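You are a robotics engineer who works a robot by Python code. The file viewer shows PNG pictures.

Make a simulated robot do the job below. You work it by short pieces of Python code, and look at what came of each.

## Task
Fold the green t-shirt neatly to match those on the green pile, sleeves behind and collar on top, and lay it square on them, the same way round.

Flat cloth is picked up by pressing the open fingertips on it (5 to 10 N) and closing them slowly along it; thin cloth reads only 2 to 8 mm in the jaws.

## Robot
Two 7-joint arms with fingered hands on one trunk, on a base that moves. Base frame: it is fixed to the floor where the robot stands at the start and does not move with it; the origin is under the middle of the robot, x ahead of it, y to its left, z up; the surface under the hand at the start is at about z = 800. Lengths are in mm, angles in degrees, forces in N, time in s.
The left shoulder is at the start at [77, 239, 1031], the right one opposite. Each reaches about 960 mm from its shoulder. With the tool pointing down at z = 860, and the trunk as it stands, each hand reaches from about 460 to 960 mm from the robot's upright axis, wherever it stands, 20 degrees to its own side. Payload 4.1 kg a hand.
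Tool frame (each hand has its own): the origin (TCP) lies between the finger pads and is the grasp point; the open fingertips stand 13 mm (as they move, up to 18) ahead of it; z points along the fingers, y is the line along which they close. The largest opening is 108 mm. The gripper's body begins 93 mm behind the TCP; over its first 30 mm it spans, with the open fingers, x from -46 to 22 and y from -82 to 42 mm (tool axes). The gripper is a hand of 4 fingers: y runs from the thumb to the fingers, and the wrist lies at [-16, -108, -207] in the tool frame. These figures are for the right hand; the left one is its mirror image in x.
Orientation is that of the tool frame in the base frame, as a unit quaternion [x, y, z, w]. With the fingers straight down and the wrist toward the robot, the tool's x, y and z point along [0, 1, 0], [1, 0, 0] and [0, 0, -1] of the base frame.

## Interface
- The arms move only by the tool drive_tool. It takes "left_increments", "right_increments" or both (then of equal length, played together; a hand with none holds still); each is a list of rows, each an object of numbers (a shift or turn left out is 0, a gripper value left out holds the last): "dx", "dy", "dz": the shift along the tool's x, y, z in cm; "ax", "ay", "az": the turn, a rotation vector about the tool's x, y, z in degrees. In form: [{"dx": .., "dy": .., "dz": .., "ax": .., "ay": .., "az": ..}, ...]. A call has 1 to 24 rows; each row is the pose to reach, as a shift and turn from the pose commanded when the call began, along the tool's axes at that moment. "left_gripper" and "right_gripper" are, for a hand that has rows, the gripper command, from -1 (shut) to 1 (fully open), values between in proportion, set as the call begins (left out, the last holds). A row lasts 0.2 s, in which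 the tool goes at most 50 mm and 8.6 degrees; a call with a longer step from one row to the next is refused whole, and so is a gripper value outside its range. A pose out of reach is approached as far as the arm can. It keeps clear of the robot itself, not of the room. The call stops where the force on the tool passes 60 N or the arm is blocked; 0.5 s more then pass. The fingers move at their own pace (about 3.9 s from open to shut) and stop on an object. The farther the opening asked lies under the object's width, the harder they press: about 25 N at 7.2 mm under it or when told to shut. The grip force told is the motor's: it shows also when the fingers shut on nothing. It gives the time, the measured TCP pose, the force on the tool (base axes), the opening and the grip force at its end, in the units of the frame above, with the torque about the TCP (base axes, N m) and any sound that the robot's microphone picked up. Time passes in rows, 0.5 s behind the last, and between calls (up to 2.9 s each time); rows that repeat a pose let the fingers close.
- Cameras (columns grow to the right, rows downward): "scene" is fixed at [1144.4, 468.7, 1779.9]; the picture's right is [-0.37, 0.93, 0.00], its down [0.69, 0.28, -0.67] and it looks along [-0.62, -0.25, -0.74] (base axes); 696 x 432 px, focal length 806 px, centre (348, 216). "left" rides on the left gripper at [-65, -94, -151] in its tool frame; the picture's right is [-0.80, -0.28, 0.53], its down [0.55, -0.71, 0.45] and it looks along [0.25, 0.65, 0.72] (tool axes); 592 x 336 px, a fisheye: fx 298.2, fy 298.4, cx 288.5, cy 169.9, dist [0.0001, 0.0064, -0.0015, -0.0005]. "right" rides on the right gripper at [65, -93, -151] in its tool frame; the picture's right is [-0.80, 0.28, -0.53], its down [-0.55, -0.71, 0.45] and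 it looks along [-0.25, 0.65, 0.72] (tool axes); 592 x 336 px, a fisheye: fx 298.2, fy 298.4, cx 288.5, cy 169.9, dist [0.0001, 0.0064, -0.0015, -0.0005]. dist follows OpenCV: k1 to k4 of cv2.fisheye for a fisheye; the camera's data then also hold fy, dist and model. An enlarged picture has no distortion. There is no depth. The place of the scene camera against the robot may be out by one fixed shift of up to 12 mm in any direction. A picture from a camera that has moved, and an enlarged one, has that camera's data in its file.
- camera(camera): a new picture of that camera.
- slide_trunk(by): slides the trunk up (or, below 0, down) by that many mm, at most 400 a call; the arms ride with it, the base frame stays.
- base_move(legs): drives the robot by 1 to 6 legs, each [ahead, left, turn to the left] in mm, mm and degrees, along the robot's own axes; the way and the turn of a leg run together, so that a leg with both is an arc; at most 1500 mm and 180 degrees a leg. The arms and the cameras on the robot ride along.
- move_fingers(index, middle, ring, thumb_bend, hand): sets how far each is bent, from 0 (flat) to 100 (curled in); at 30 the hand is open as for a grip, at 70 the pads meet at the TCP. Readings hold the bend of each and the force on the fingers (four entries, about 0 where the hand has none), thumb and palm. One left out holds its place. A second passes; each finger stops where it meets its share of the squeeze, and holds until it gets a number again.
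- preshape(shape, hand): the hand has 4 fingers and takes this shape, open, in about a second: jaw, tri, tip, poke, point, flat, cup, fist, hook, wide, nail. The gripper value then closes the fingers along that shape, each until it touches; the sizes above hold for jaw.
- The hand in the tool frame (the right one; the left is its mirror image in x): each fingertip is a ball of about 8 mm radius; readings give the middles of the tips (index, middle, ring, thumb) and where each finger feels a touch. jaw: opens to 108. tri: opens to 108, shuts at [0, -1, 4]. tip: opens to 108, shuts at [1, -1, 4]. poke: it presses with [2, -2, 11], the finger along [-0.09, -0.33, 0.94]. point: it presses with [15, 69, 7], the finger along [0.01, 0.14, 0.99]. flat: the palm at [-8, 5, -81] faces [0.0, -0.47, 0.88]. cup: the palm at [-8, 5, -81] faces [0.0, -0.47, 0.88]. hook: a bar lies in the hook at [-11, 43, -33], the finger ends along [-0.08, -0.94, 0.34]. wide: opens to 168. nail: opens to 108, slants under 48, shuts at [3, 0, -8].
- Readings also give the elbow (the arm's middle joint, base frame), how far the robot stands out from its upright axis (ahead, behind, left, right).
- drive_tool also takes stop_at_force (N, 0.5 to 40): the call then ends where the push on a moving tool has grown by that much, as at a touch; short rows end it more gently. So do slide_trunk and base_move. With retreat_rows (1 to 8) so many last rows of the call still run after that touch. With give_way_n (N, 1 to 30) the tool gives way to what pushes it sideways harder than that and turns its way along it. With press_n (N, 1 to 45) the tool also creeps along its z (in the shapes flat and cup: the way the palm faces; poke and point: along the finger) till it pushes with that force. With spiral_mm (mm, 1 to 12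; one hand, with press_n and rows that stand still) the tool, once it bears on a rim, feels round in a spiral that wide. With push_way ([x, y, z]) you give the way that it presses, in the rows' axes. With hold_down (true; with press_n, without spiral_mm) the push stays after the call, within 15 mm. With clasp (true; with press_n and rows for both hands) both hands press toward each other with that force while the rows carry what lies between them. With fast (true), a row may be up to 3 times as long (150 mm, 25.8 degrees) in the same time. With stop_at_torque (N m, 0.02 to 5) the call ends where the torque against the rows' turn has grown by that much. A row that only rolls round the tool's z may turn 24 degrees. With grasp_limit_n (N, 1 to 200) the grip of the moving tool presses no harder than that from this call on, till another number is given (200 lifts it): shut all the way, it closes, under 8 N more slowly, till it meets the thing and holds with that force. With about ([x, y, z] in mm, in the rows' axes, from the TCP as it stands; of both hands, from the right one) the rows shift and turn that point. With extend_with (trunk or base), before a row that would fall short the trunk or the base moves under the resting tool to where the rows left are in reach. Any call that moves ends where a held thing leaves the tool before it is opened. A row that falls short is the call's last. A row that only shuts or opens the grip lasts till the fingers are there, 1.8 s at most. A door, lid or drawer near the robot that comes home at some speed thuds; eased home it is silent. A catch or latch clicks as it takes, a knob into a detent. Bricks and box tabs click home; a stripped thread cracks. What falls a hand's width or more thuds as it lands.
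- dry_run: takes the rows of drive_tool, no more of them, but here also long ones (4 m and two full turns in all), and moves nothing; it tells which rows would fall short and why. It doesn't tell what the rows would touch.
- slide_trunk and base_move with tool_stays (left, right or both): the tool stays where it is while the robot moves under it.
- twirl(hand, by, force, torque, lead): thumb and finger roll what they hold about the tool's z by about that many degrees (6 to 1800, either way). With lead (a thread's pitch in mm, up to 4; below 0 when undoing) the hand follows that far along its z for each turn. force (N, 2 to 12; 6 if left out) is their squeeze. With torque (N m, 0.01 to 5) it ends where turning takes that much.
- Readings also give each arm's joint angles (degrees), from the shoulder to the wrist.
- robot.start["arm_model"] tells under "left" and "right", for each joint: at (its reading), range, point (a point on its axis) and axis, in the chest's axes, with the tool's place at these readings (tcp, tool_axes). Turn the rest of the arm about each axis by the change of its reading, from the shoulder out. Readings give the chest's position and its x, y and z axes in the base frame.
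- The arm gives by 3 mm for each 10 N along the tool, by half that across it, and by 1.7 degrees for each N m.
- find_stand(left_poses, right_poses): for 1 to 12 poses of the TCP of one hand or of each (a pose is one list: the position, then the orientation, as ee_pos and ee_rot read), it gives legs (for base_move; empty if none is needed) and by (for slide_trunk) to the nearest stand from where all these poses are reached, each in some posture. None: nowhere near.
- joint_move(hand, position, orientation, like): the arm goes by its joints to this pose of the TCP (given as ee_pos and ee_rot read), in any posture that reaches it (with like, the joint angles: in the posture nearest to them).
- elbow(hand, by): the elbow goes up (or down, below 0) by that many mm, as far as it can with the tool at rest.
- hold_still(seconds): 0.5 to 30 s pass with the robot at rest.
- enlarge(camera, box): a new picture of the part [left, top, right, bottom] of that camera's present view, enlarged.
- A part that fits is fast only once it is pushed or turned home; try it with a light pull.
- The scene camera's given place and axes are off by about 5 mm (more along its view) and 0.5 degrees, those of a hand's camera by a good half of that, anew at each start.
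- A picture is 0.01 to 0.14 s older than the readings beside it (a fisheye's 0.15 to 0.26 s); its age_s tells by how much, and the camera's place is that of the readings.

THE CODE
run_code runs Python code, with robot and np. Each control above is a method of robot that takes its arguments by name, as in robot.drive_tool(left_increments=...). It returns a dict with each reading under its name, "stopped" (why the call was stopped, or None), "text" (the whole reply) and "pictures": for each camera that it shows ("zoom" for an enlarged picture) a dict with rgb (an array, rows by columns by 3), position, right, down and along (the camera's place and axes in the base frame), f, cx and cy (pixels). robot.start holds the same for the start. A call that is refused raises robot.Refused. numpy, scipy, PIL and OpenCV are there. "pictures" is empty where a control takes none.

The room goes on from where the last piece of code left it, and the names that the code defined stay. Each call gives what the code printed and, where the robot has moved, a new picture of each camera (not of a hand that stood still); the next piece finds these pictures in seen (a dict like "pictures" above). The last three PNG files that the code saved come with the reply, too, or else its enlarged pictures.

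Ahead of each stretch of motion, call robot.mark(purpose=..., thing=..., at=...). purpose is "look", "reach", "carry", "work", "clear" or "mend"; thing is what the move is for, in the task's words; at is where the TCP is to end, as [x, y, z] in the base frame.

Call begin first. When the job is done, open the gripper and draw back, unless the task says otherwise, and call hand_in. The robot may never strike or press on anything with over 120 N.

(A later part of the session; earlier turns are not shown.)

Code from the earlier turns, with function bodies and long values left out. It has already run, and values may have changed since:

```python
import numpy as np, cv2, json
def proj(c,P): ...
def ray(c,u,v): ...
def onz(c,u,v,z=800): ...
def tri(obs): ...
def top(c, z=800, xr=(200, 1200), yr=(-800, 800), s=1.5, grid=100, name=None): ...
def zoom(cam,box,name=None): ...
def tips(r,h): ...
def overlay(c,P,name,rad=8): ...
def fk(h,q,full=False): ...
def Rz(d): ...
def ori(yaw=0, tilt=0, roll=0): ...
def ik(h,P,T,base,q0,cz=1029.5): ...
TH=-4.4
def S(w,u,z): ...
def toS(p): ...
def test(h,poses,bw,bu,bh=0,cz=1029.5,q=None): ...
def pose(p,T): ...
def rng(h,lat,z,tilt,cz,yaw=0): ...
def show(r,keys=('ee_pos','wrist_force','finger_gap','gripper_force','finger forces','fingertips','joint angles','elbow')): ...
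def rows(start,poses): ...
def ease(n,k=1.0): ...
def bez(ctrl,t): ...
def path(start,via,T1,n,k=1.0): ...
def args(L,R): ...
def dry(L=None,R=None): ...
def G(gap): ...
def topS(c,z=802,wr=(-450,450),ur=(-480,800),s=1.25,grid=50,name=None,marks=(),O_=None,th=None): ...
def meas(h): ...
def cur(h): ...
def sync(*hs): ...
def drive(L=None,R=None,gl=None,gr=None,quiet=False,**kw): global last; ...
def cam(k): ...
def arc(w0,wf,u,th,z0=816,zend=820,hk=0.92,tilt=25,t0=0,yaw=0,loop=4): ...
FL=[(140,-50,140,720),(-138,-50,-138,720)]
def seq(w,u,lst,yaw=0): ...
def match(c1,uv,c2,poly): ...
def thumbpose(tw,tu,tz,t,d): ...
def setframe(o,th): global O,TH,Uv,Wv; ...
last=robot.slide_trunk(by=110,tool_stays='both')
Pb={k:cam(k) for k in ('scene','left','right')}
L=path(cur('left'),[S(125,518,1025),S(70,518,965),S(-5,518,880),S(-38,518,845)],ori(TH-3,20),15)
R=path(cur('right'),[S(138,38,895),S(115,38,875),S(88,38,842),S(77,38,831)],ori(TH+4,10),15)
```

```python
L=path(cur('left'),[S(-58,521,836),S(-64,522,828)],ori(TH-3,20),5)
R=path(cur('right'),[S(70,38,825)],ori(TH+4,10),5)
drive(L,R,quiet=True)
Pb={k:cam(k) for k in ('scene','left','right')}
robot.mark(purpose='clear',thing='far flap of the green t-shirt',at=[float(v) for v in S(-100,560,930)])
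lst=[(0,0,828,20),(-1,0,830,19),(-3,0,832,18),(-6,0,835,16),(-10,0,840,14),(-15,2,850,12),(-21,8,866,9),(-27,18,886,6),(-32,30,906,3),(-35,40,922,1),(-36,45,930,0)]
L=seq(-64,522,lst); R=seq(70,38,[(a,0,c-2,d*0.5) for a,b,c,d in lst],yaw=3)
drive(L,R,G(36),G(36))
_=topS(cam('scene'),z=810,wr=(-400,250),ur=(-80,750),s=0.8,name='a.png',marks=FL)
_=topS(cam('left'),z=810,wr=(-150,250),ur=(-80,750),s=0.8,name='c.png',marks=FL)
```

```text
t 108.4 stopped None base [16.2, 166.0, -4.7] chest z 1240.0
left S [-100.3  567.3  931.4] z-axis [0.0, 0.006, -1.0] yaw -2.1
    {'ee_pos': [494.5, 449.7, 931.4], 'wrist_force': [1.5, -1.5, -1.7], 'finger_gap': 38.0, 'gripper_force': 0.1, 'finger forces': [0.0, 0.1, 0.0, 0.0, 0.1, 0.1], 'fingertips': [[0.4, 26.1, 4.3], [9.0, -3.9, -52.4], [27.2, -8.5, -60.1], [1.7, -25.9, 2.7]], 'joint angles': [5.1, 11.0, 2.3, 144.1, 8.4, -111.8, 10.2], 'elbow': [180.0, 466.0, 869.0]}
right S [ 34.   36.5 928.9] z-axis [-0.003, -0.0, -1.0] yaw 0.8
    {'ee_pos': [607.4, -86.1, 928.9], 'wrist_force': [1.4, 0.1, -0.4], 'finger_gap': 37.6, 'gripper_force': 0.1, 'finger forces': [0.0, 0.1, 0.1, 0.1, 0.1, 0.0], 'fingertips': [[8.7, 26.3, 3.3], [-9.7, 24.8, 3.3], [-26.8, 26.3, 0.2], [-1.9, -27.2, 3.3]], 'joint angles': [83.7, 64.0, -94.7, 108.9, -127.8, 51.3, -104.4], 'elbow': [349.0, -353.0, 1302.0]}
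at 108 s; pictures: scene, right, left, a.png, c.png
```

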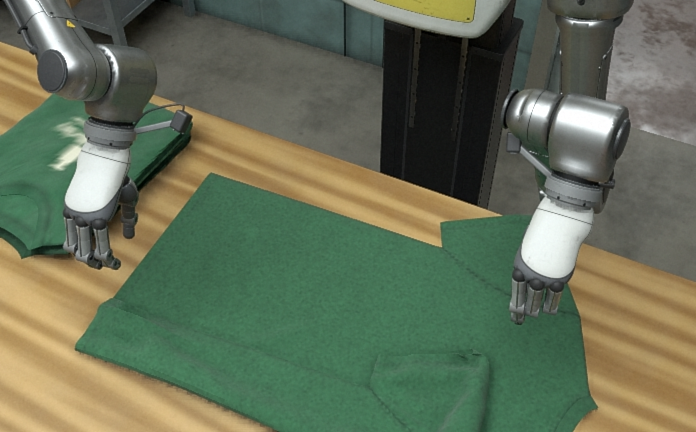

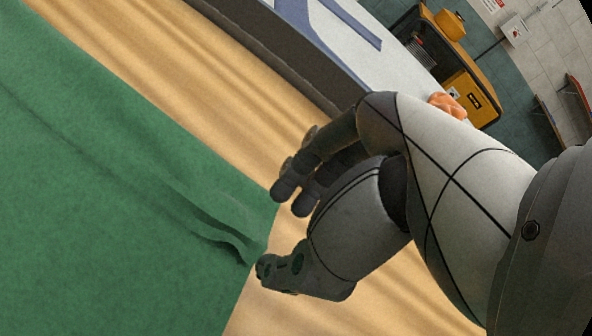

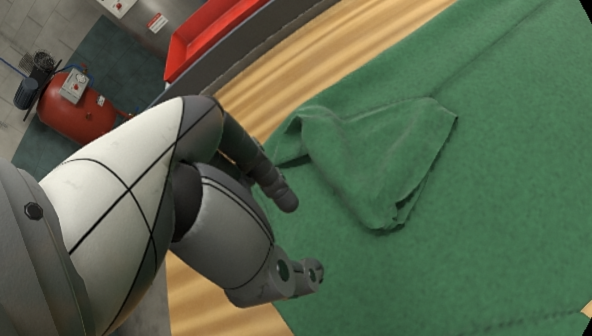

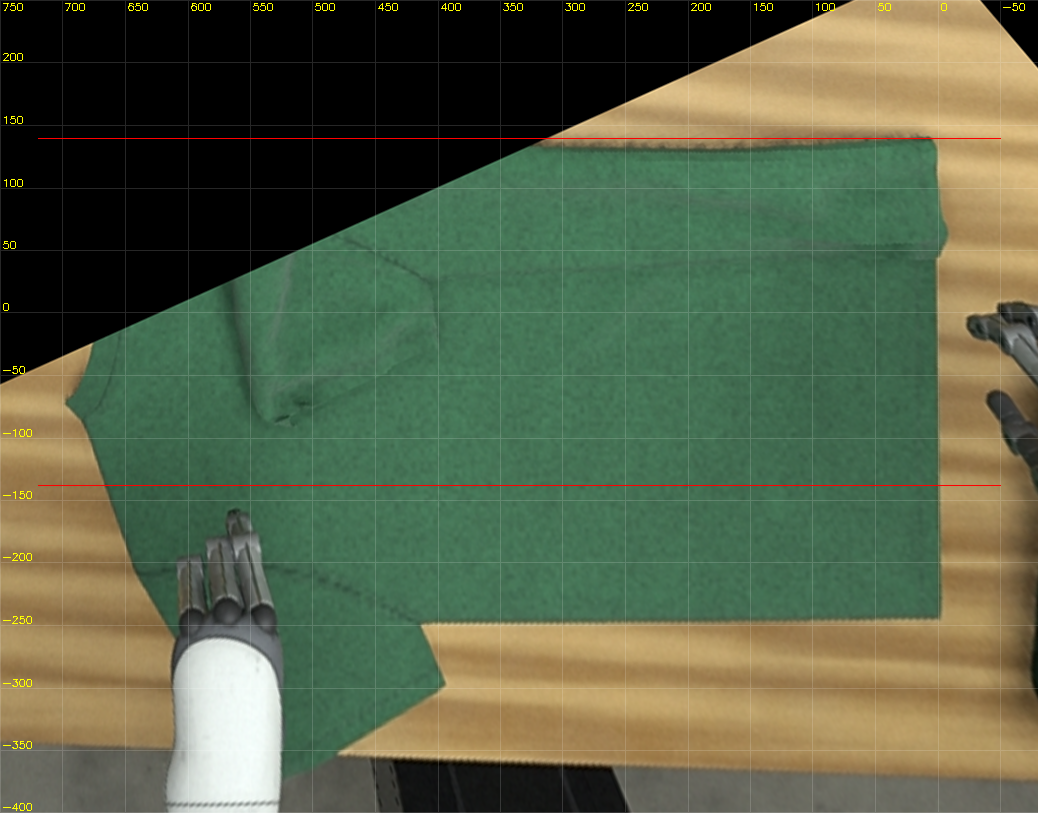

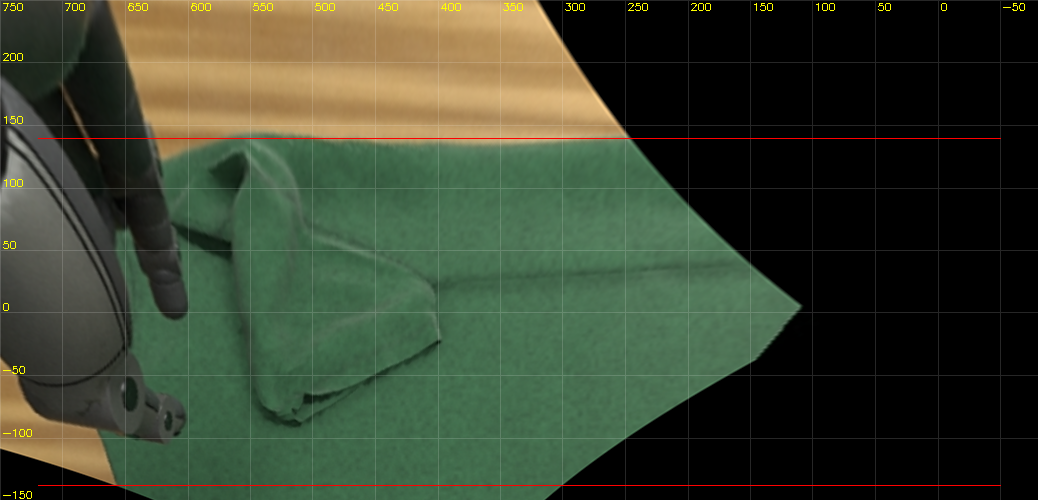

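```python
C=zoom('left',[255,70,425,240],'a.png')
B=zoom('scene',[350,330,520,432],'b.png')
D=zoom('right',[0,0,130,130],'c.png')
```

```text
at 108 s; pictures: a.png, b.png, c.png
```

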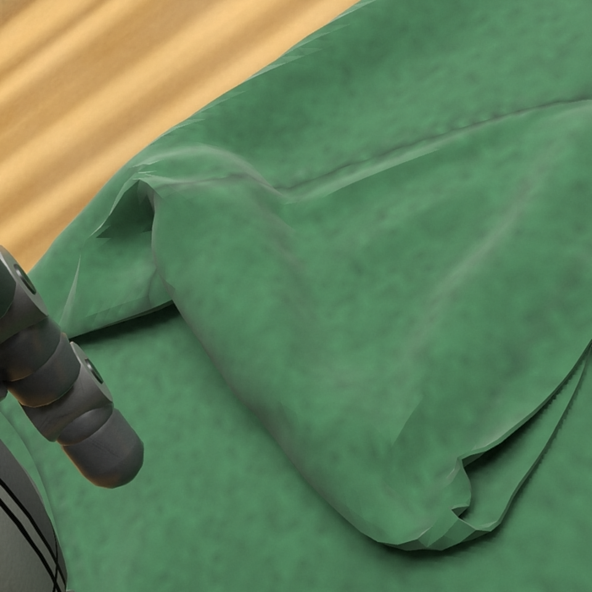

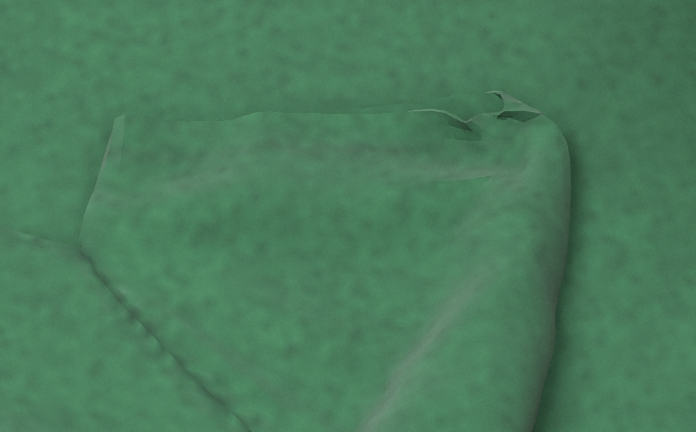

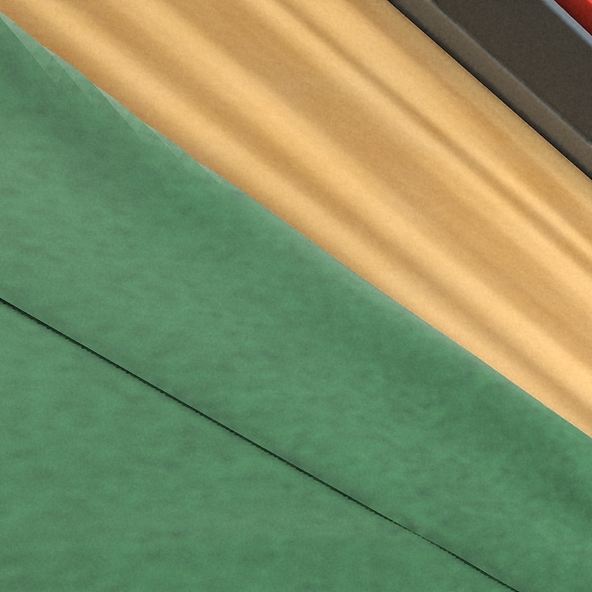

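```python
print(toS([16.2,166,0]))
def test2(h,poses,base,cz,q=None,verbose=True):
    q=np.array(last[h+'_joint angles'],float) if q is None else q
    for (w,u,z,yaw,tilt) in poses:
        q,e=ik(h,S(w,u,z),ori(TH+yaw,tilt),base,q,cz)
        el=fk(h,q,True)[2][3]; el=Rz(base[2])@el+[base[0],base[1],cz]
        if verbose: print(h,(w,u,z,yaw,tilt),'err %.0f'%e,np.round(q),'elbow S',np.round(toS(el)))
    return q
for back,cz in ((150,1240),(170,1290)):
    b=(16.2-back*0.997,166+back*0.08,-4.7); print(back,cz)
    test2('left',[(-250,560,930,0,0),(-400,540,850,0,20),(-378,530,795,0,35),(-139,525,1030,0,0),(0,525,900,0,-10),(85,525,835,0,-20)],b,cz)
    test2('right',[(-226,33,815,0,0),(-139,33,890,0,-5),(-70,33,825,0,-20)],b,cz)
N1=zoom('scene',[430,195,570,270],'a.png')
```

```text
[-566.9  264.7    0. ]
150 1240
left (-250, 560, 930, 0, 0) err 6 [  10.   -6.    9.  141.   -4. -112.   -8.] elbow S [-546.  467.  870.]
left (-400, 540, 850, 0, 20) err 4 [-29.  62. -49. 141. -50. -59.  89.] elbow S [-758.  828. 1065.]
left (-378, 530, 795, 0, 35) err 0 [-25.  55. -52. 122. -76. -55. 112.] elbow S [-753.  805. 1026.]
left (-139, 525, 1030, 0, 0) err 0 [ 37.  65. -36. 135.  44. -90.  68.] elbow S [-428.  812. 1133.]
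left (0, 525, 900, 0, -10) err 0 [ 45.  48. -47.  96.  45. -77.  51.] elbow S [-357.  728. 1088.]
left (85, 525, 835, 0, -20) err 0 [ 59.  31. -51.  51.  56. -69.  29.] elbow S [-283.  607. 1104.]
right (-226, 33, 815, 0, 0) err 0 [  66.   63.  -94.  122. -153.   61.  -85.] elbow S [-388. -256. 1212.]
right (-139, 33, 890, 0, -5) err 0 [  76.   63.  -91.  107. -127.   54. -106.] elbow S [-370. -242. 1266.]
right (-70, 33, 825, 0, -20) err 0 [  69.   49.  -86.   74. -103.   54. -138.] elbow S [-329. -187. 1195.]
170 1290
left (-250, 560, 930, 0, 0) err 0 [   1.    9.   -1.  136.    5. -100.    9.] elbow S [-615.  561.  913.]
left (-400, 540, 850, 0, 20) err 0 [-44.  -2. -11. 141.   0. -43.  -5.] elbow S [-903.  471.  989.]
left (-378, 530, 795, 0, 35) err 0 [-45.  -2. -11. 124.   6. -10. -10.] elbow S [-907.  472.  992.]
left (-139, 525, 1030, 0, 0) err 0 [  26.    9.   -0.  124.    5. -112.   13.] elbow S [-453.  542.  966.]
left (0, 525, 900, 0, -10) err 0 [ 36.  11.  -2.  79.   9. -88.  12.] elbow S [-393.  542. 1010.]
left (85, 525, 835, 0, -20) err 3 [ 68.  21. -77.  21.  84. -53.  17.] elbow S [-279.  522. 1176.]
right (-226, 33, 815, 0, 0) err 0 [  62.   58.  -94.  113. -157.   57.  -86.] elbow S [-401. -243. 1228.]
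right (-139, 33, 890, 0, -5) err 0 [  73.   59.  -92.  100. -130.   50. -106.] elbow S [-376. -227. 1284.]
right (-70, 33, 825, 0, -20) err 0 [  65.   44.  -84.   63. -104.   51. -144.] elbow S [-343. -162. 1205.]
at 108 s; pictures: a.png
```

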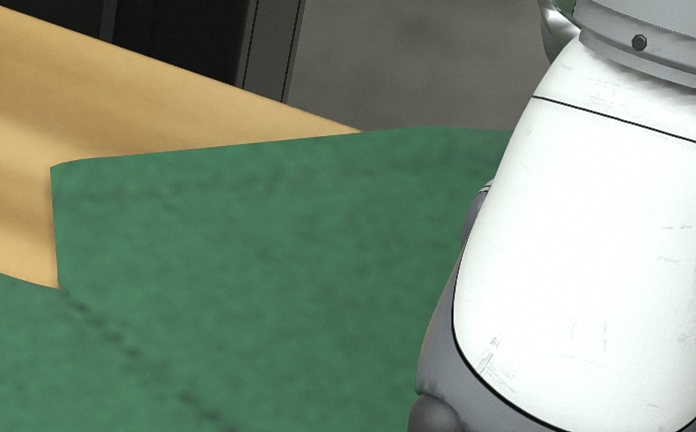

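```python
robot.mark(purpose='mend',thing='pleat at the far shoulder of the green t-shirt',at=[float(v) for v in S(45,615,830)])
last=robot.elbow(hand='left',by=170); print(last['left_elbow'],last['left_joint angles'],last['stopped']); sync('left')
L=path(cur('left'),[S(0,620,925),S(28,622,862)],ori(TH-25,15),9)
dry(L)
```

```text
[214.0, 348.0, 874.0] [12.5, -6.8, 14.8, 142.2, -3.6, -115.1, -12.6] None
every row is in reach
left fingertips at the last pose, as now bent (base frame): [[648.0, 488.0, 865.0], [614.0, 515.0, 910.0], [617.0, 534.0, 918.0], [604.0, 513.0, 853.0]]
at 109 s; pictures: scene
```

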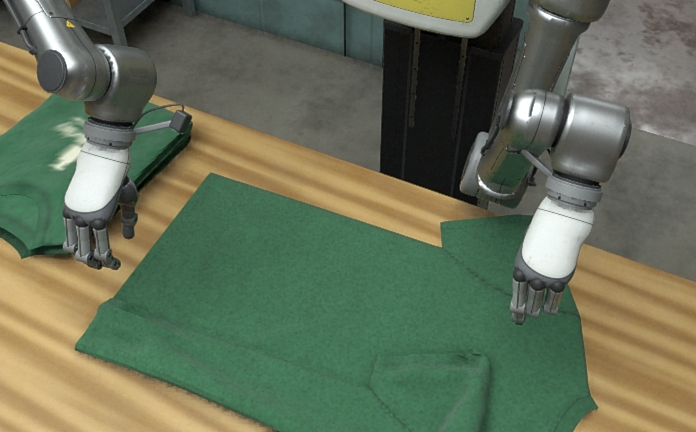

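```python
robot.mark(purpose='reach',thing='stand for the near side of the green t-shirt',at=[float(v) for v in S(-260,567,960)])
last=robot.base_move(legs=[[-160,0,0]]); 
last=robot.slide_trunk(by=30); show(last); sync()
C2=zoom('left',[240,20,400,180],'a.png')
```

```text
t 112.5 stopped None base [-142.3, 180.5, -4.6] chest z 1269.9
left S [-258.7  574.4  960.8] z-axis [0.0, 0.006, -1.0] yaw -2.3
    {'ee_pos': [336.5, 463.1, 960.8], 'wrist_force': [0.0, -0.1, 0.4], 'finger_gap': 38.0, 'gripper_force': 0.1, 'finger forces': [0.0, 0.0, 0.0, 0.0, 0.1, 0.1], 'fingertips': [[0.4, 26.1, 4.3], [9.0, -3.9, -52.4], [27.2, -8.5, -60.1], [1.7, -25.9, 2.7]], 'joint angles': [12.4, -6.7, 14.5, 142.2, -3.7, -115.2, -12.4], 'elbow': [56.0, 362.0, 904.0]}
right S [-124.2   43.2  958.1] z-axis [-0.006, -0.0, -1.0] yaw 0.8
    {'ee_pos': [449.6, -73.1, 958.1], 'wrist_force': [-0.2, -0.7, 0.1], 'finger_gap': 37.6, 'gripper_force': 0.0, 'finger forces': [0.0, 0.1, 0.0, 0.0, 0.1, 0.1], 'fingertips': [[8.7, 26.3, 3.3], [-9.7, 24.8, 3.3], [-26.8, 26.3, 0.2], [-1.9, -27.2, 3.3]], 'joint angles': [83.6, 64.0, -94.7, 108.9, -127.9, 51.3, -104.4], 'elbow': [191.0, -339.0, 1332.0]}
at 113 s; pictures: scene, right, left, a.png
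```

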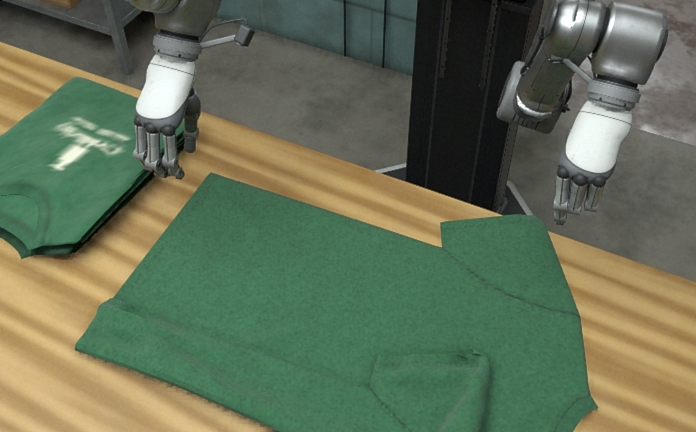

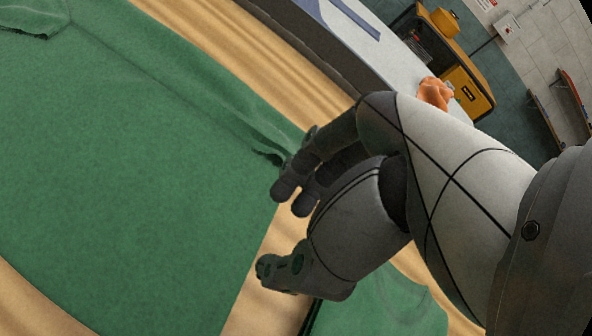

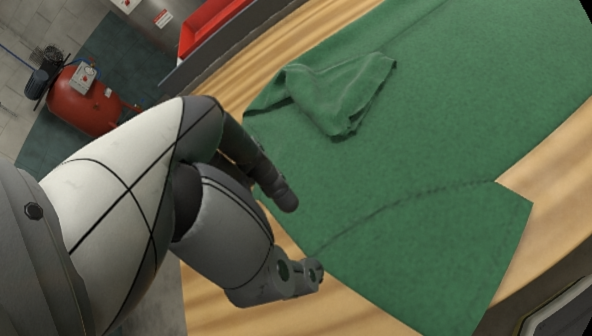

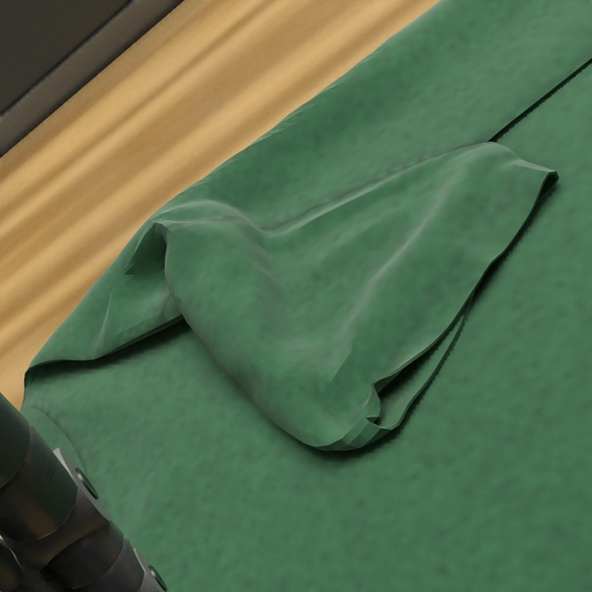

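```python
for k,o in {'peak':[(C,140,180),(C2,158,222)],'arch foot':[(C,97,236),(C2,125,274)],'edge at ridge':[(C,174,301),(C2,183,316)],'seam valley':[(C,283,190),(C2,268,232)],'crease':[(C,80,258),(C2,113,290)]}.items():
    p,e=tri(o); print(k,toS(p),e)
print(match(C,(120,323),C2,[(92,360),(140,338),(183,316)]),match(C,(75,337),C2,[(60,361),(92,360),(140,338),(183,316)]))
for z in (812,820): print([toS(onz(C2,*uv,z)) for uv in [(25,375),(60,361),(92,360),(140,338),(183,316)]])
PZ=zoom('right',[290,240,460,336],'a.png')
_=topS(cam('left'),z=806,wr=(-420,250),ur=(200,750),s=0.8,name='c.png',marks=FL)
```

```text
peak [ 89.6 546.8 840.1] [array([ 3.9, -1.2]), array([-2.9,  1. ])]
arch foot [ 95.8 577.4 824.3] [array([ 2.8, -0.6]), array([-2.1,  0.5])]
edge at ridge [ 52.1 562.6 811.8] [array([ 3.1, -0.9]), array([-2.3,  0.8])]
seam valley [ 77.  504.5 802.4] [array([ 2.6, -1.4]), array([-1.9,  1.2])]
crease [ 88.6 587.  826.1] [array([ 3.8, -0.6]), array([-2.9,  0.6])]
(array([ 59.8, 588.2, 811.5]), np.float64(0.0)) (array([ 69.5, 609.4, 810. ]), np.float64(0.0))
[array([ 97.2, 656.6, 812. ]), array([ 86.8, 633.6, 812. ]), array([ 69.2, 615.9, 812. ]), array([ 58.6, 586.7, 812. ]), array([ 51.1, 561.4, 812. ])]
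[array([ 85.1, 652.6, 820. ]), array([ 75. , 630.2, 820. ]), array([ 57.9, 613. , 820. ]), array([ 47.6, 584.6, 820. ]), array([ 40.3, 560. , 820. ])]
at 113 s; pictures: a.png, c.png
```

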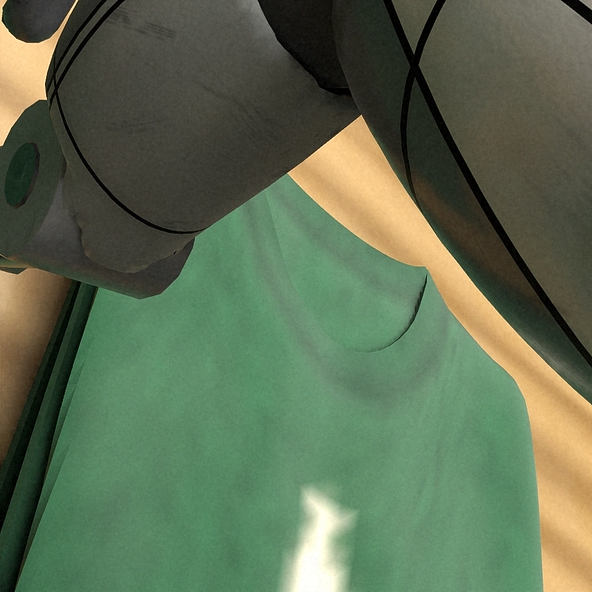

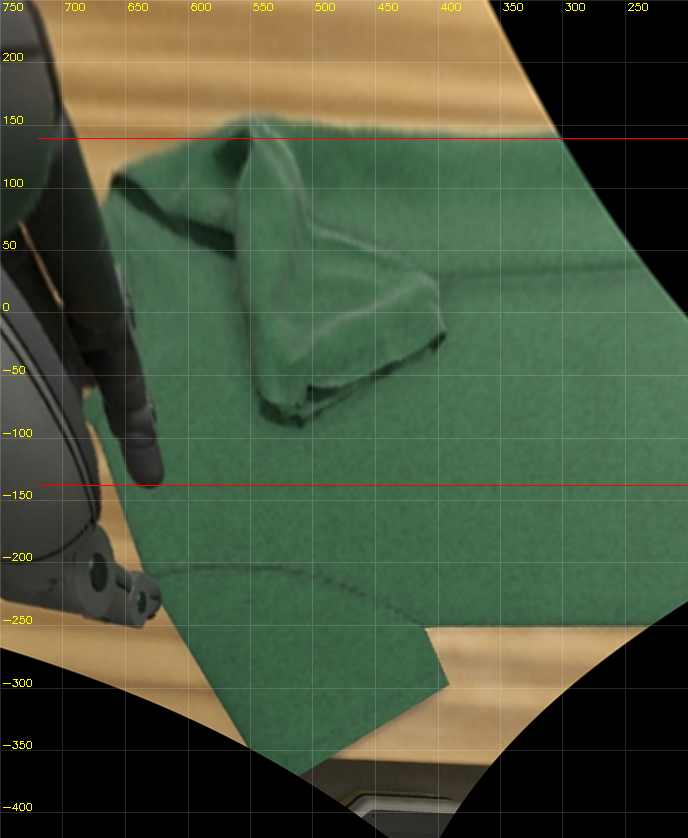

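```python
robot.mark(purpose='mend',thing='pleat at the far shoulder of the green t-shirt',at=[float(v) for v in S(68,602,822)])
def tpose(tw,tu,tz,t,d,yaw):
    a=np.radians(t); h=d*np.cos(a)-3*np.sin(a); v=d*np.sin(a)+3*np.cos(a); y=np.radians(yaw)
    return S(tw+h*np.cos(y),tu+h*np.sin(y),tz+v),ori(TH+yaw,t)
p1,T1=tpose(38,612,828,15,24,-20)
L=path(cur('left'),[S(-50,610,950),p1+[-15,5,70],p1],T1,15)
dry(L)
drive(L,None,G(32)); print([toS(p) for p in tips(last,'left')])
C3=zoom('left',[200,130,400,330],'a.png')
```

```text
every row is in reach
left fingertips at the last pose, as now bent (base frame): [[679.0, 471.0, 841.0], [642.0, 496.0, 886.0], [644.0, 515.0, 894.0], [633.0, 492.0, 828.0]]
t 116.6 stopped None base [-142.3, 180.5, -4.6] chest z 1270.1
left S [ 58.9 605.9 838.2] z-axis [0.238, -0.098, -0.966] yaw -22.3
    {'ee_pos': [655.1, 481.8, 838.2], 'wrist_force': [0.2, -1.2, 0.5], 'finger_gap': 31.2, 'gripper_force': 0.0, 'finger forces': [0.0, 0.0, 0.1, 0.1, 0.0, 0.1], 'fingertips': [[-0.2, 23.1, 3.7], [9.0, -3.9, -52.4], [27.2, -8.5, -60.1], [1.7, -24.1, 2.7]], 'joint angles': [28.1, 19.5, 5.5, 76.7, 34.8, -56.7, -21.7], 'elbow': [176.0, 506.0, 970.0]}
right S [-124.4   44.1  958.8] z-axis [-0.003, -0.0, -1.0] yaw 0.8
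    {'ee_pos': [449.4, -72.1, 958.8], 'wrist_force': [0.3, -0.5, -0.3], 'finger_gap': 37.6, 'gripper_force': 0.0, 'finger forces': [0.1, 0.0, 0.1, 0.0, 0.1, 0.1], 'fingertips': [[8.7, 26.3, 3.3], [-9.7, 24.8, 3.3], [-26.8, 26.3, 0.2], [-1.9, -27.2, 3.3]], 'joint angles': [83.7, 64.1, -94.7, 109.2, -128.0, 51.5, -104.2], 'elbow': [191.0, -340.0, 1333.0]}
[array([ 80.7, 597.7, 840.6]), array([ 45.7, 620.3, 887.8]), array([ 45.9, 639.6, 894.1]), array([ 38.2, 615.2, 829.4])]
at 117 s; pictures: scene, left, a.png
```

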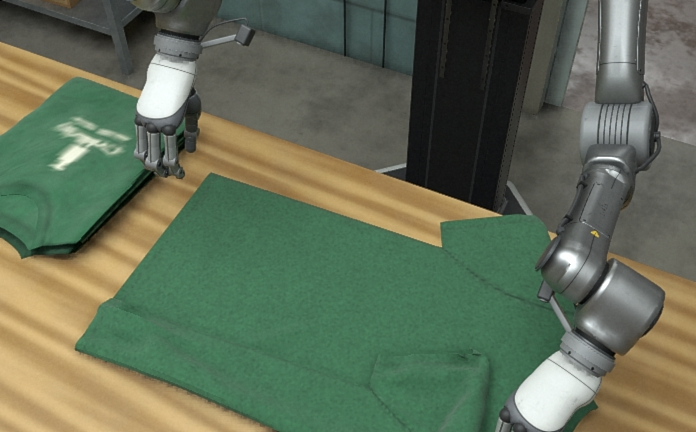

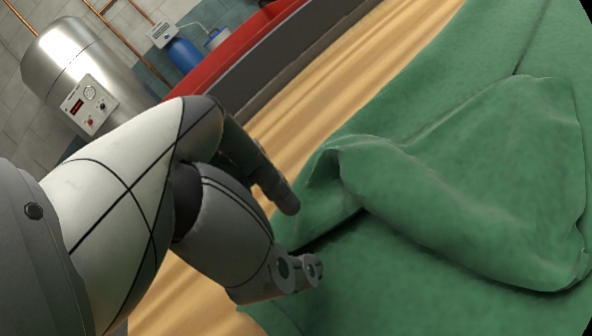

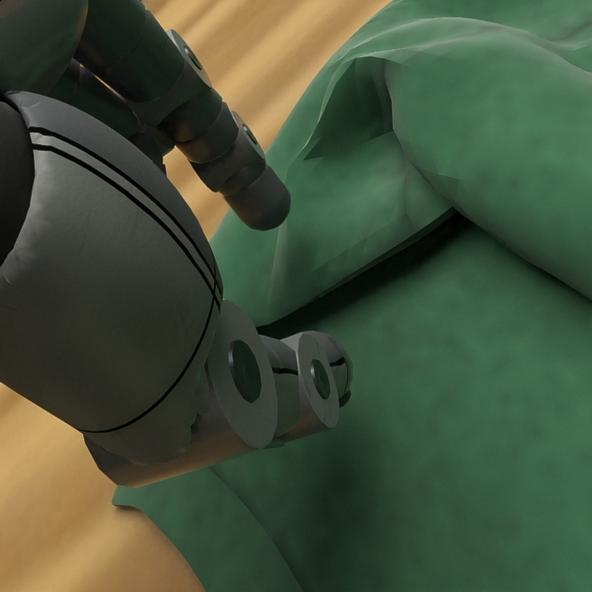

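```python
for k,o in {'peak':[(C,140,180),(C2,158,222),(C3,356,58)],'arch foot':[(C,97,236),(C2,125,274),(C3,305,158)],'edge at ridge':[(C,174,301),(C2,183,316),(C3,453,208)],'shoulder':[(C2,92,360),(C3,268,324)]}.items():
    p,e=tri(o); print(k,toS(p),e)
for uv in [(268,324),(320,294),(380,256),(440,216)]: print(match(C3,uv,C2,[(60,361),(92,360),(140,338),(183,316)]))
```

```text
peak [ 96.6 547.8 835.2] [array([ 2.7, -2.8]), array([-3. ,  2.4]), array([ 1.7, -0.4])]
arch foot [100.4 578.5 820.6] [array([ 2.3, -1.2]), array([-2.1,  1.9]), array([ 0.4, -1.4])]
edge at ridge [ 52.4 562.7 811.4] [array([ 3.1, -0.9]), array([-2.3,  1. ]), array([-0.1, -0.4])]
shoulder [ 80.6 620.  803.3] [array([-1.1,  2.1]), array([ 1.4, -4.3])]
(array([ 59.5, 617.2, 822.5]), np.float64(0.0))
(array([ 63.3, 603.1, 813. ]), np.float64(0.0))
(array([ 59.3, 584.7, 811. ]), np.float64(0.0))
(array([ 54. , 566.5, 811. ]), np.float64(0.0))
at 117 s; pictures: none, as the robot has not moved
```

```python
p1,T1=tpose(52,612,814.5,2,23.5,-18)
L=path(cur('left'),[p1+[0,0,12],p1],T1,6)
drive(L,None,quiet=True); print([toS(p) for p in tips(last,'left')],last['left_wrist_force'])
f=np.minimum(np.arange(1,9)/6,1)
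L=[tpose(52+26*a,612-8*a,814.5+0.5*a,2,23.5-16*a,-18) for a in f]
drive(L,None,-1,quiet=True); print([toS(p) for p in tips(last,'left')],last['left_wrist_force'])
C3=zoom('left',[200,130,400,330],'a.png')
```

```text
[array([ 96.1, 598.3, 816.5]), array([ 71.3, 616. , 871.5]), array([ 72.2, 634.9, 879. ]), array([ 51.8, 614.5, 815.7])] [-0.1, 0.6, -0.1]
[array([ 89.4, 599.1, 814.3]), array([ 81.6, 612.8, 871.1]), array([ 82.4, 631.6, 878.6]), array([ 77.1, 603.3, 813.4])] [-0.3, 1.8, -0.9]
at 120 s; pictures: scene, left, a.png
```

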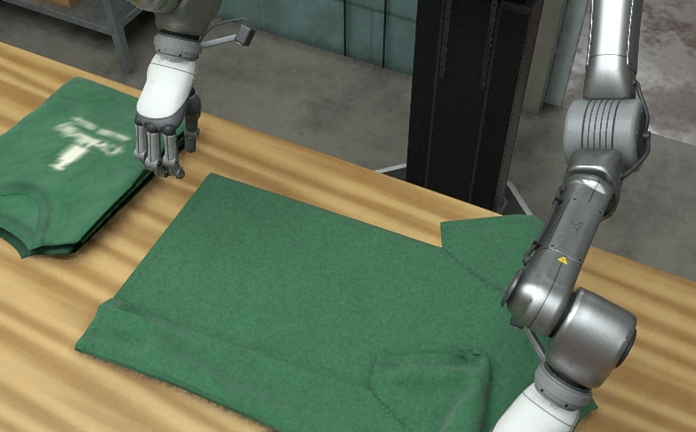

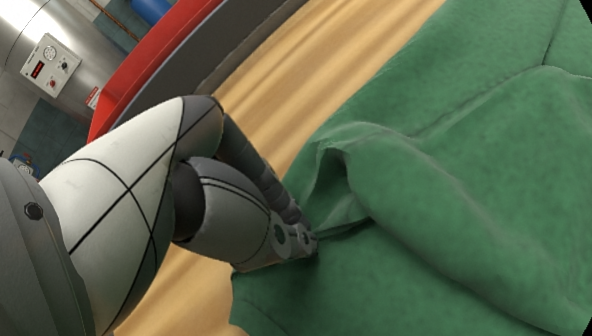

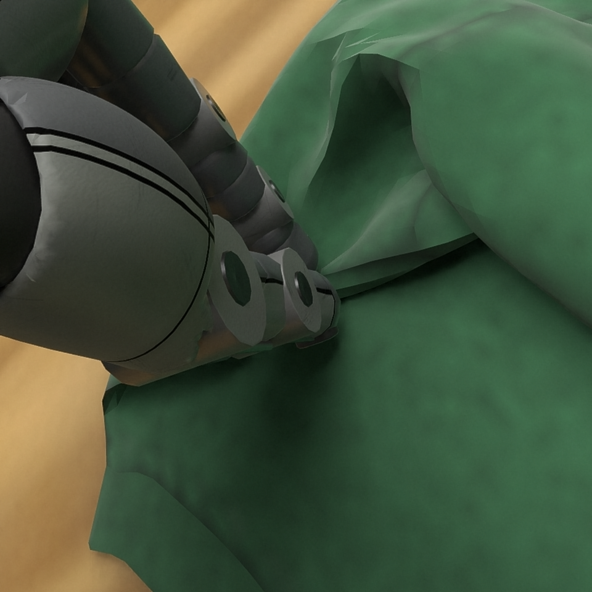

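```python
L=path(cur('left'),[S(88,606,842),S(108,635,845),S(104,654,828)],ori(TH-5,3),11)
drive(L,None)
_=topS(cam('left'),z=810,wr=(-150,250),ur=(300,750),s=0.6,name='c.png',marks=FL)
_=topS(cam('scene'),z=808,wr=(-400,250),ur=(-80,750),s=0.8,name='a.png',marks=FL)
```

```text
t 123.0 stopped None base [-142.3, 180.5, -4.6] chest z 1270.1
left S [103.9 654.7 829.2] z-axis [0.049, -0.01, -0.999] yaw -7.4
    {'ee_pos': [702.1, 528.8, 829.2], 'wrist_force': [1.7, -0.1, 0.8], 'finger_gap': 0.0, 'gripper_force': 3.2, 'finger forces': [0.0, 0.0, 0.1, 0.0, 0.1, 0.0], 'fingertips': [[-2.4, 7.0, 3.9], [9.1, -4.1, -58.0], [26.7, -6.3, -66.1], [-0.6, -6.5, 3.1]], 'joint angles': [41.6, 21.6, 3.2, 53.3, 23.2, -56.6, -7.1], 'elbow': [248.0, 494.0, 1032.0]}
right S [-124.4   44.   958.8] z-axis [-0.003, -0.0, -1.0] yaw 0.8
    {'ee_pos': [449.4, -72.2, 958.8], 'wrist_force': [0.3, -0.6, -0.3], 'finger_gap': 37.6, 'gripper_force': 0.0, 'finger forces': [0.0, 0.0, 0.0, 0.0, 0.0, 0.1], 'fingertips': [[8.7, 26.3, 3.3], [-9.7, 24.8, 3.3], [-26.8, 26.3, 0.2], [-1.9, -27.2, 3.3]], 'joint angles': [83.7, 64.1, -94.7, 109.3, -128.1, 51.5, -104.1], 'elbow': [191.0, -340.0, 1333.0]}
at 123 s; pictures: scene, left, c.png, a.png
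```

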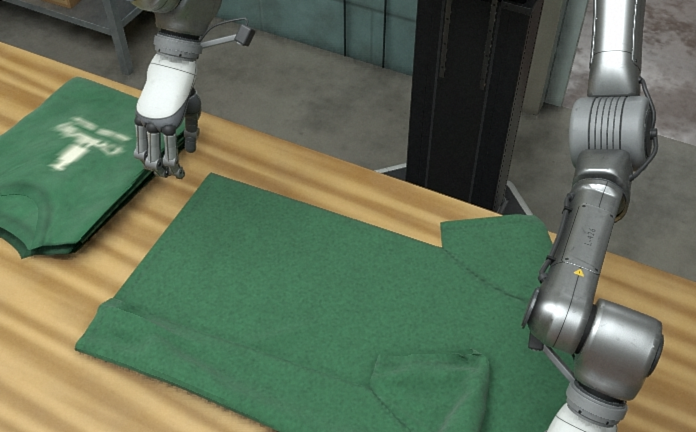

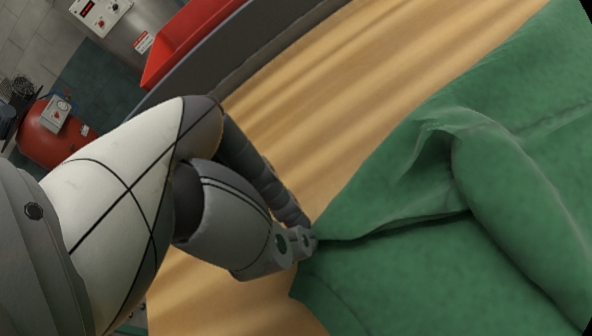

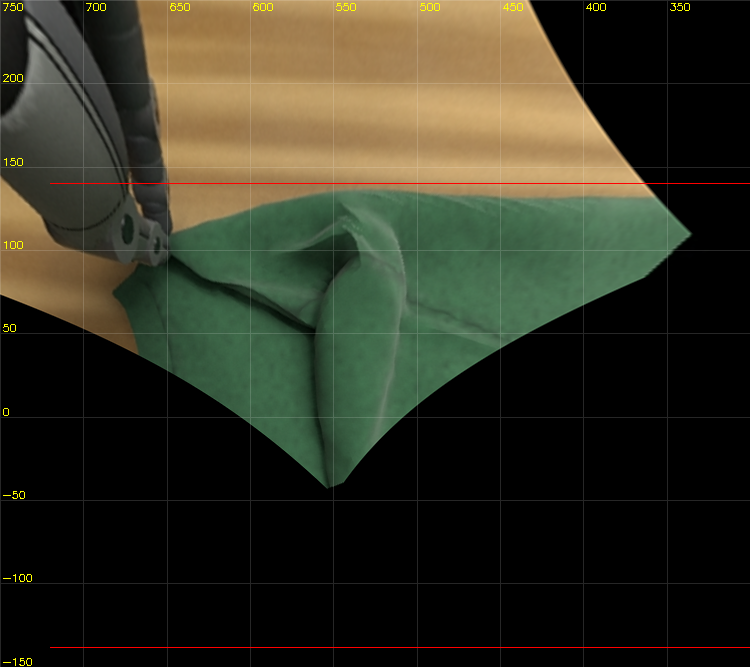

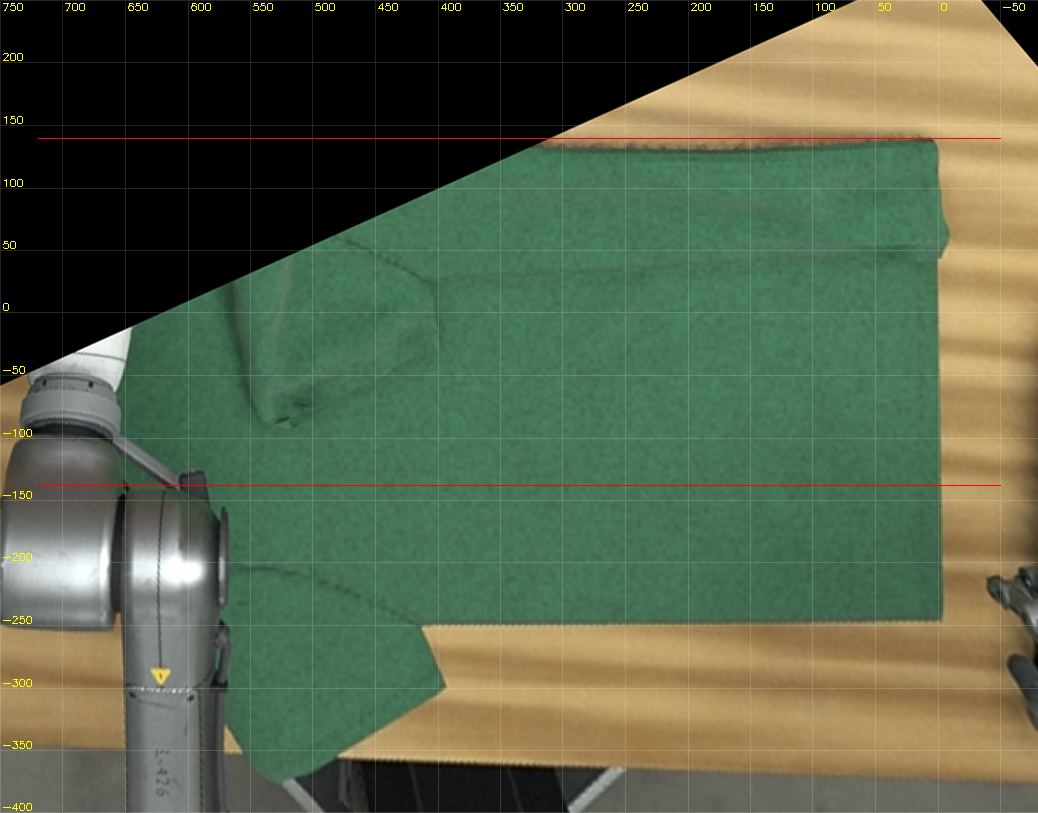

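```python
print(last['text'][:900])
C3=zoom('left',[240,90,480,330],'a.png')
```

```text
t: 123.0
left_ee_pos: [702.1, 528.8, 829.2]
left_ee_rot: [0.751, 0.66, 0.015, 0.02]
left_wrist_force: [1.7, -0.1, 0.8]
left_moment: [0.11, 0.16, -0.08]
left_finger_gap: 0.0
left_gripper_force: 3.2
left_shape: tip
left_bend: [70.0, 97.0, 99.0, 71.0]
left_finger forces: [0.0, 0.0, 0.1, 0.0, 0.1, 0.0]
left_fingertips: [[-2.4, 7.0, 3.9], [9.1, -4.1, -58.0], [26.7, -6.3, -66.1], [-0.6, -6.5, 3.1]]
left_joint angles: [41.6, 21.6, 3.2, 53.3, 23.2, -56.6, -7.1]
left_elbow: [248.0, 494.0, 1032.0]
right_ee_pos: [449.4, -72.2, 958.8]
right_ee_rot: [0.702, 0.712, -0.001, -0.001]
right_wrist_force: [0.3, -0.6, -0.3]
right_moment: [0.15, 0.17, 0.1]
right_finger_gap: 37.6
right_gripper_force: 0.0
right_shape: jaw
right_bend: [57.0, 57.0, 57.0, 56.0]
right_finger forces: [0.0, 0.0, 0.0, 0.0, 0.0, 0.1]
right_fingertips: [[8.7, 26.3, 3.3], [-9.7, 24.8, 3.3], [-26.8, 26.3, 0.2], [-1.9, -27.2, 3.3]]
right_j
at 123 s; pictures: a.png
```

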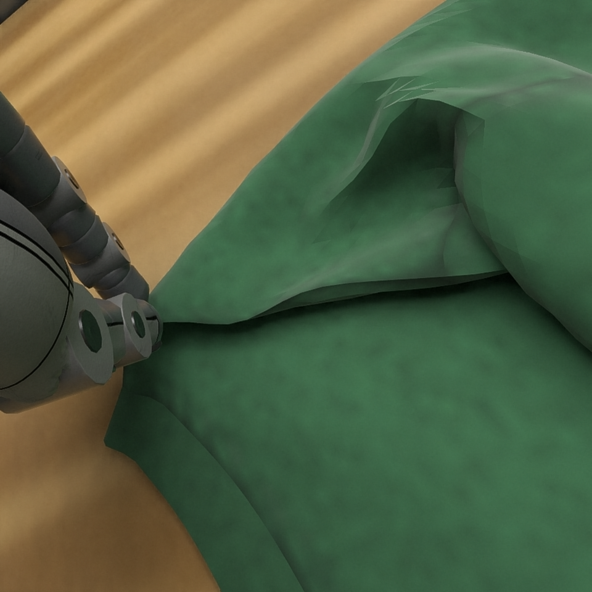

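```python
T1=ori(TH-5,0)
L=path(cur('left'),[S(96,625,856),S(86,580,856),S(86,581,822)],T1,8)+[(S(86,581,816.5),T1),(S(86,581,814.5),T1)]
drive(L,None,quiet=True); print(toS(last['left_ee_pos']),[toS(p) for p in tips(last,'left')],last['left_wrist_force'])
L=path(cur('left'),[S(93,606,814.5)],T1,5)
drive(L,None,quiet=True); print(toS(last['left_ee_pos']),last['left_wrist_force'])
_=topS(cam('left'),z=810,wr=(-150,250),ur=(300,750),s=0.6,name='c.png',marks=FL)
_=topS(cam('scene'),z=808,wr=(-400,250),ur=(-80,750),s=0.8,name='a.png',marks=FL)
```

```text
[ 85.4 581.9 815.8] [array([ 92.4, 578.6, 811.2]), array([ 83.6, 591.8, 878.6]), array([ 82.5, 609.8, 885.4]), array([ 82.7, 579.9, 812.9])] [-1.5, 0.7, 0.5]
[ 92.4 606.9 816.1] [0.7, -2.4, 1.1]
at 127 s; pictures: scene, left, c.png, a.png
```

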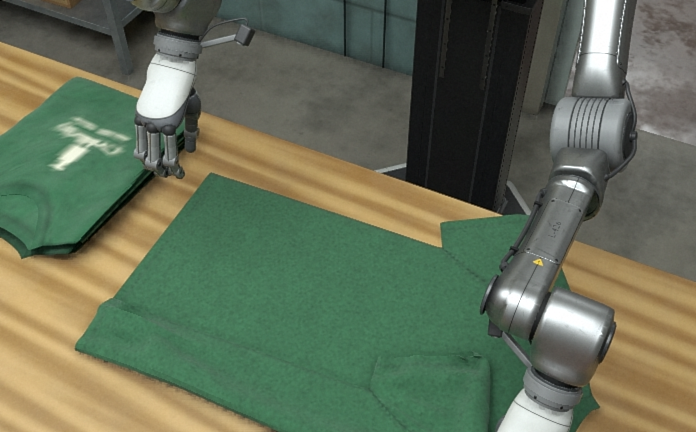

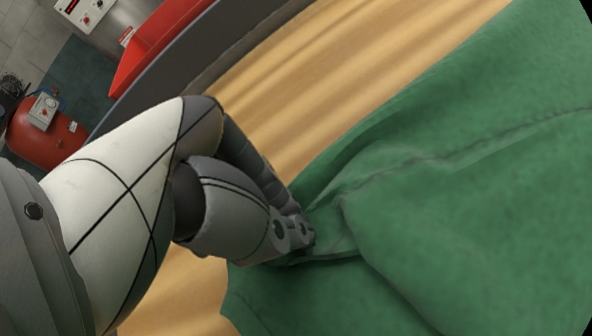

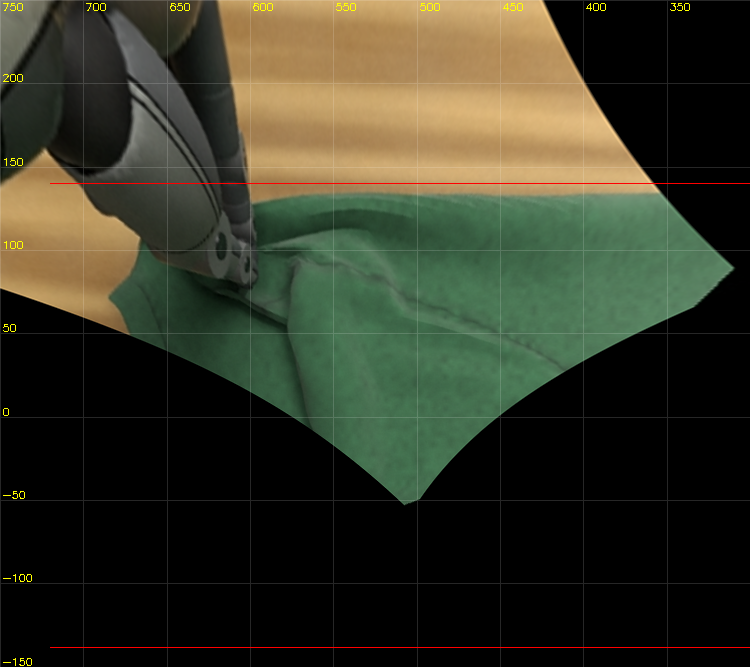

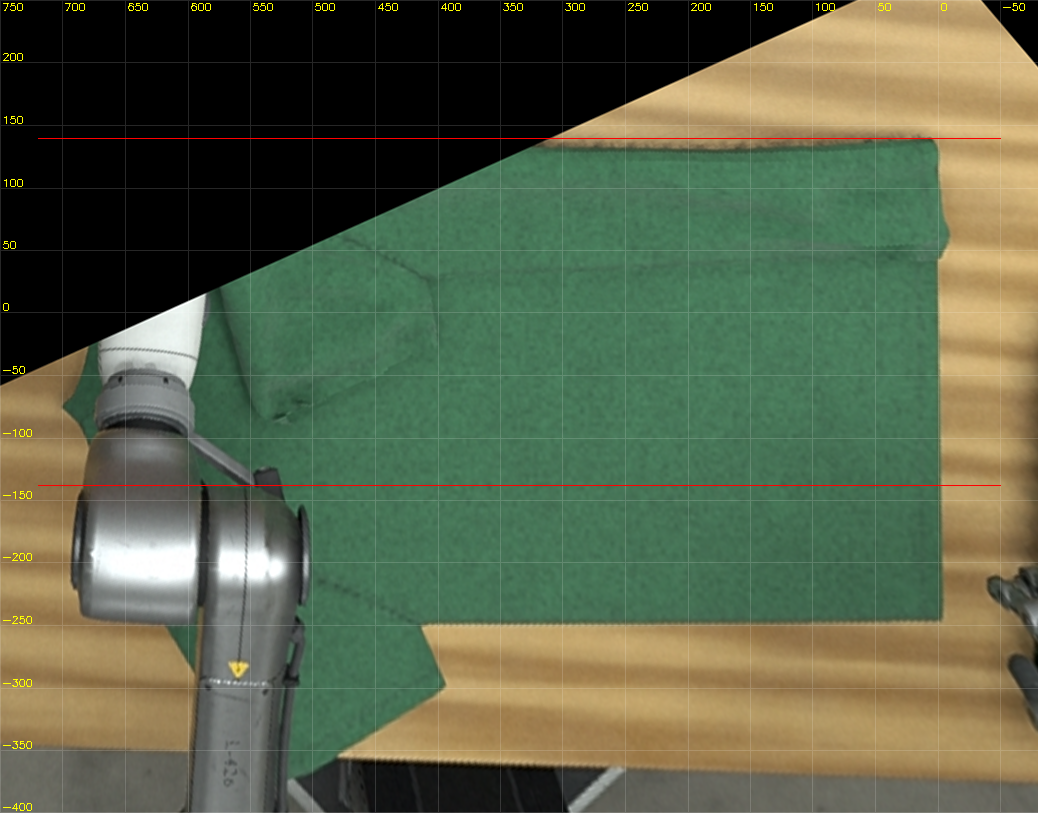

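```python
L=path(cur('left'),[S(106,638,814.3)],T1,6)
drive(L,None,quiet=True); print(toS(last['left_ee_pos']),last['left_wrist_force'])
_=topS(cam('left'),z=810,wr=(-150,250),ur=(300,750),s=0.6,name='c.png',marks=FL)
_=topS(cam('scene'),z=808,wr=(-400,250),ur=(-80,750),s=0.8,name='a.png',marks=FL)
```

```text
[106.2 638.8 815.6] [-1.1, -1.7, 1.0]
at 130 s; pictures: scene, left, c.png, a.png
```

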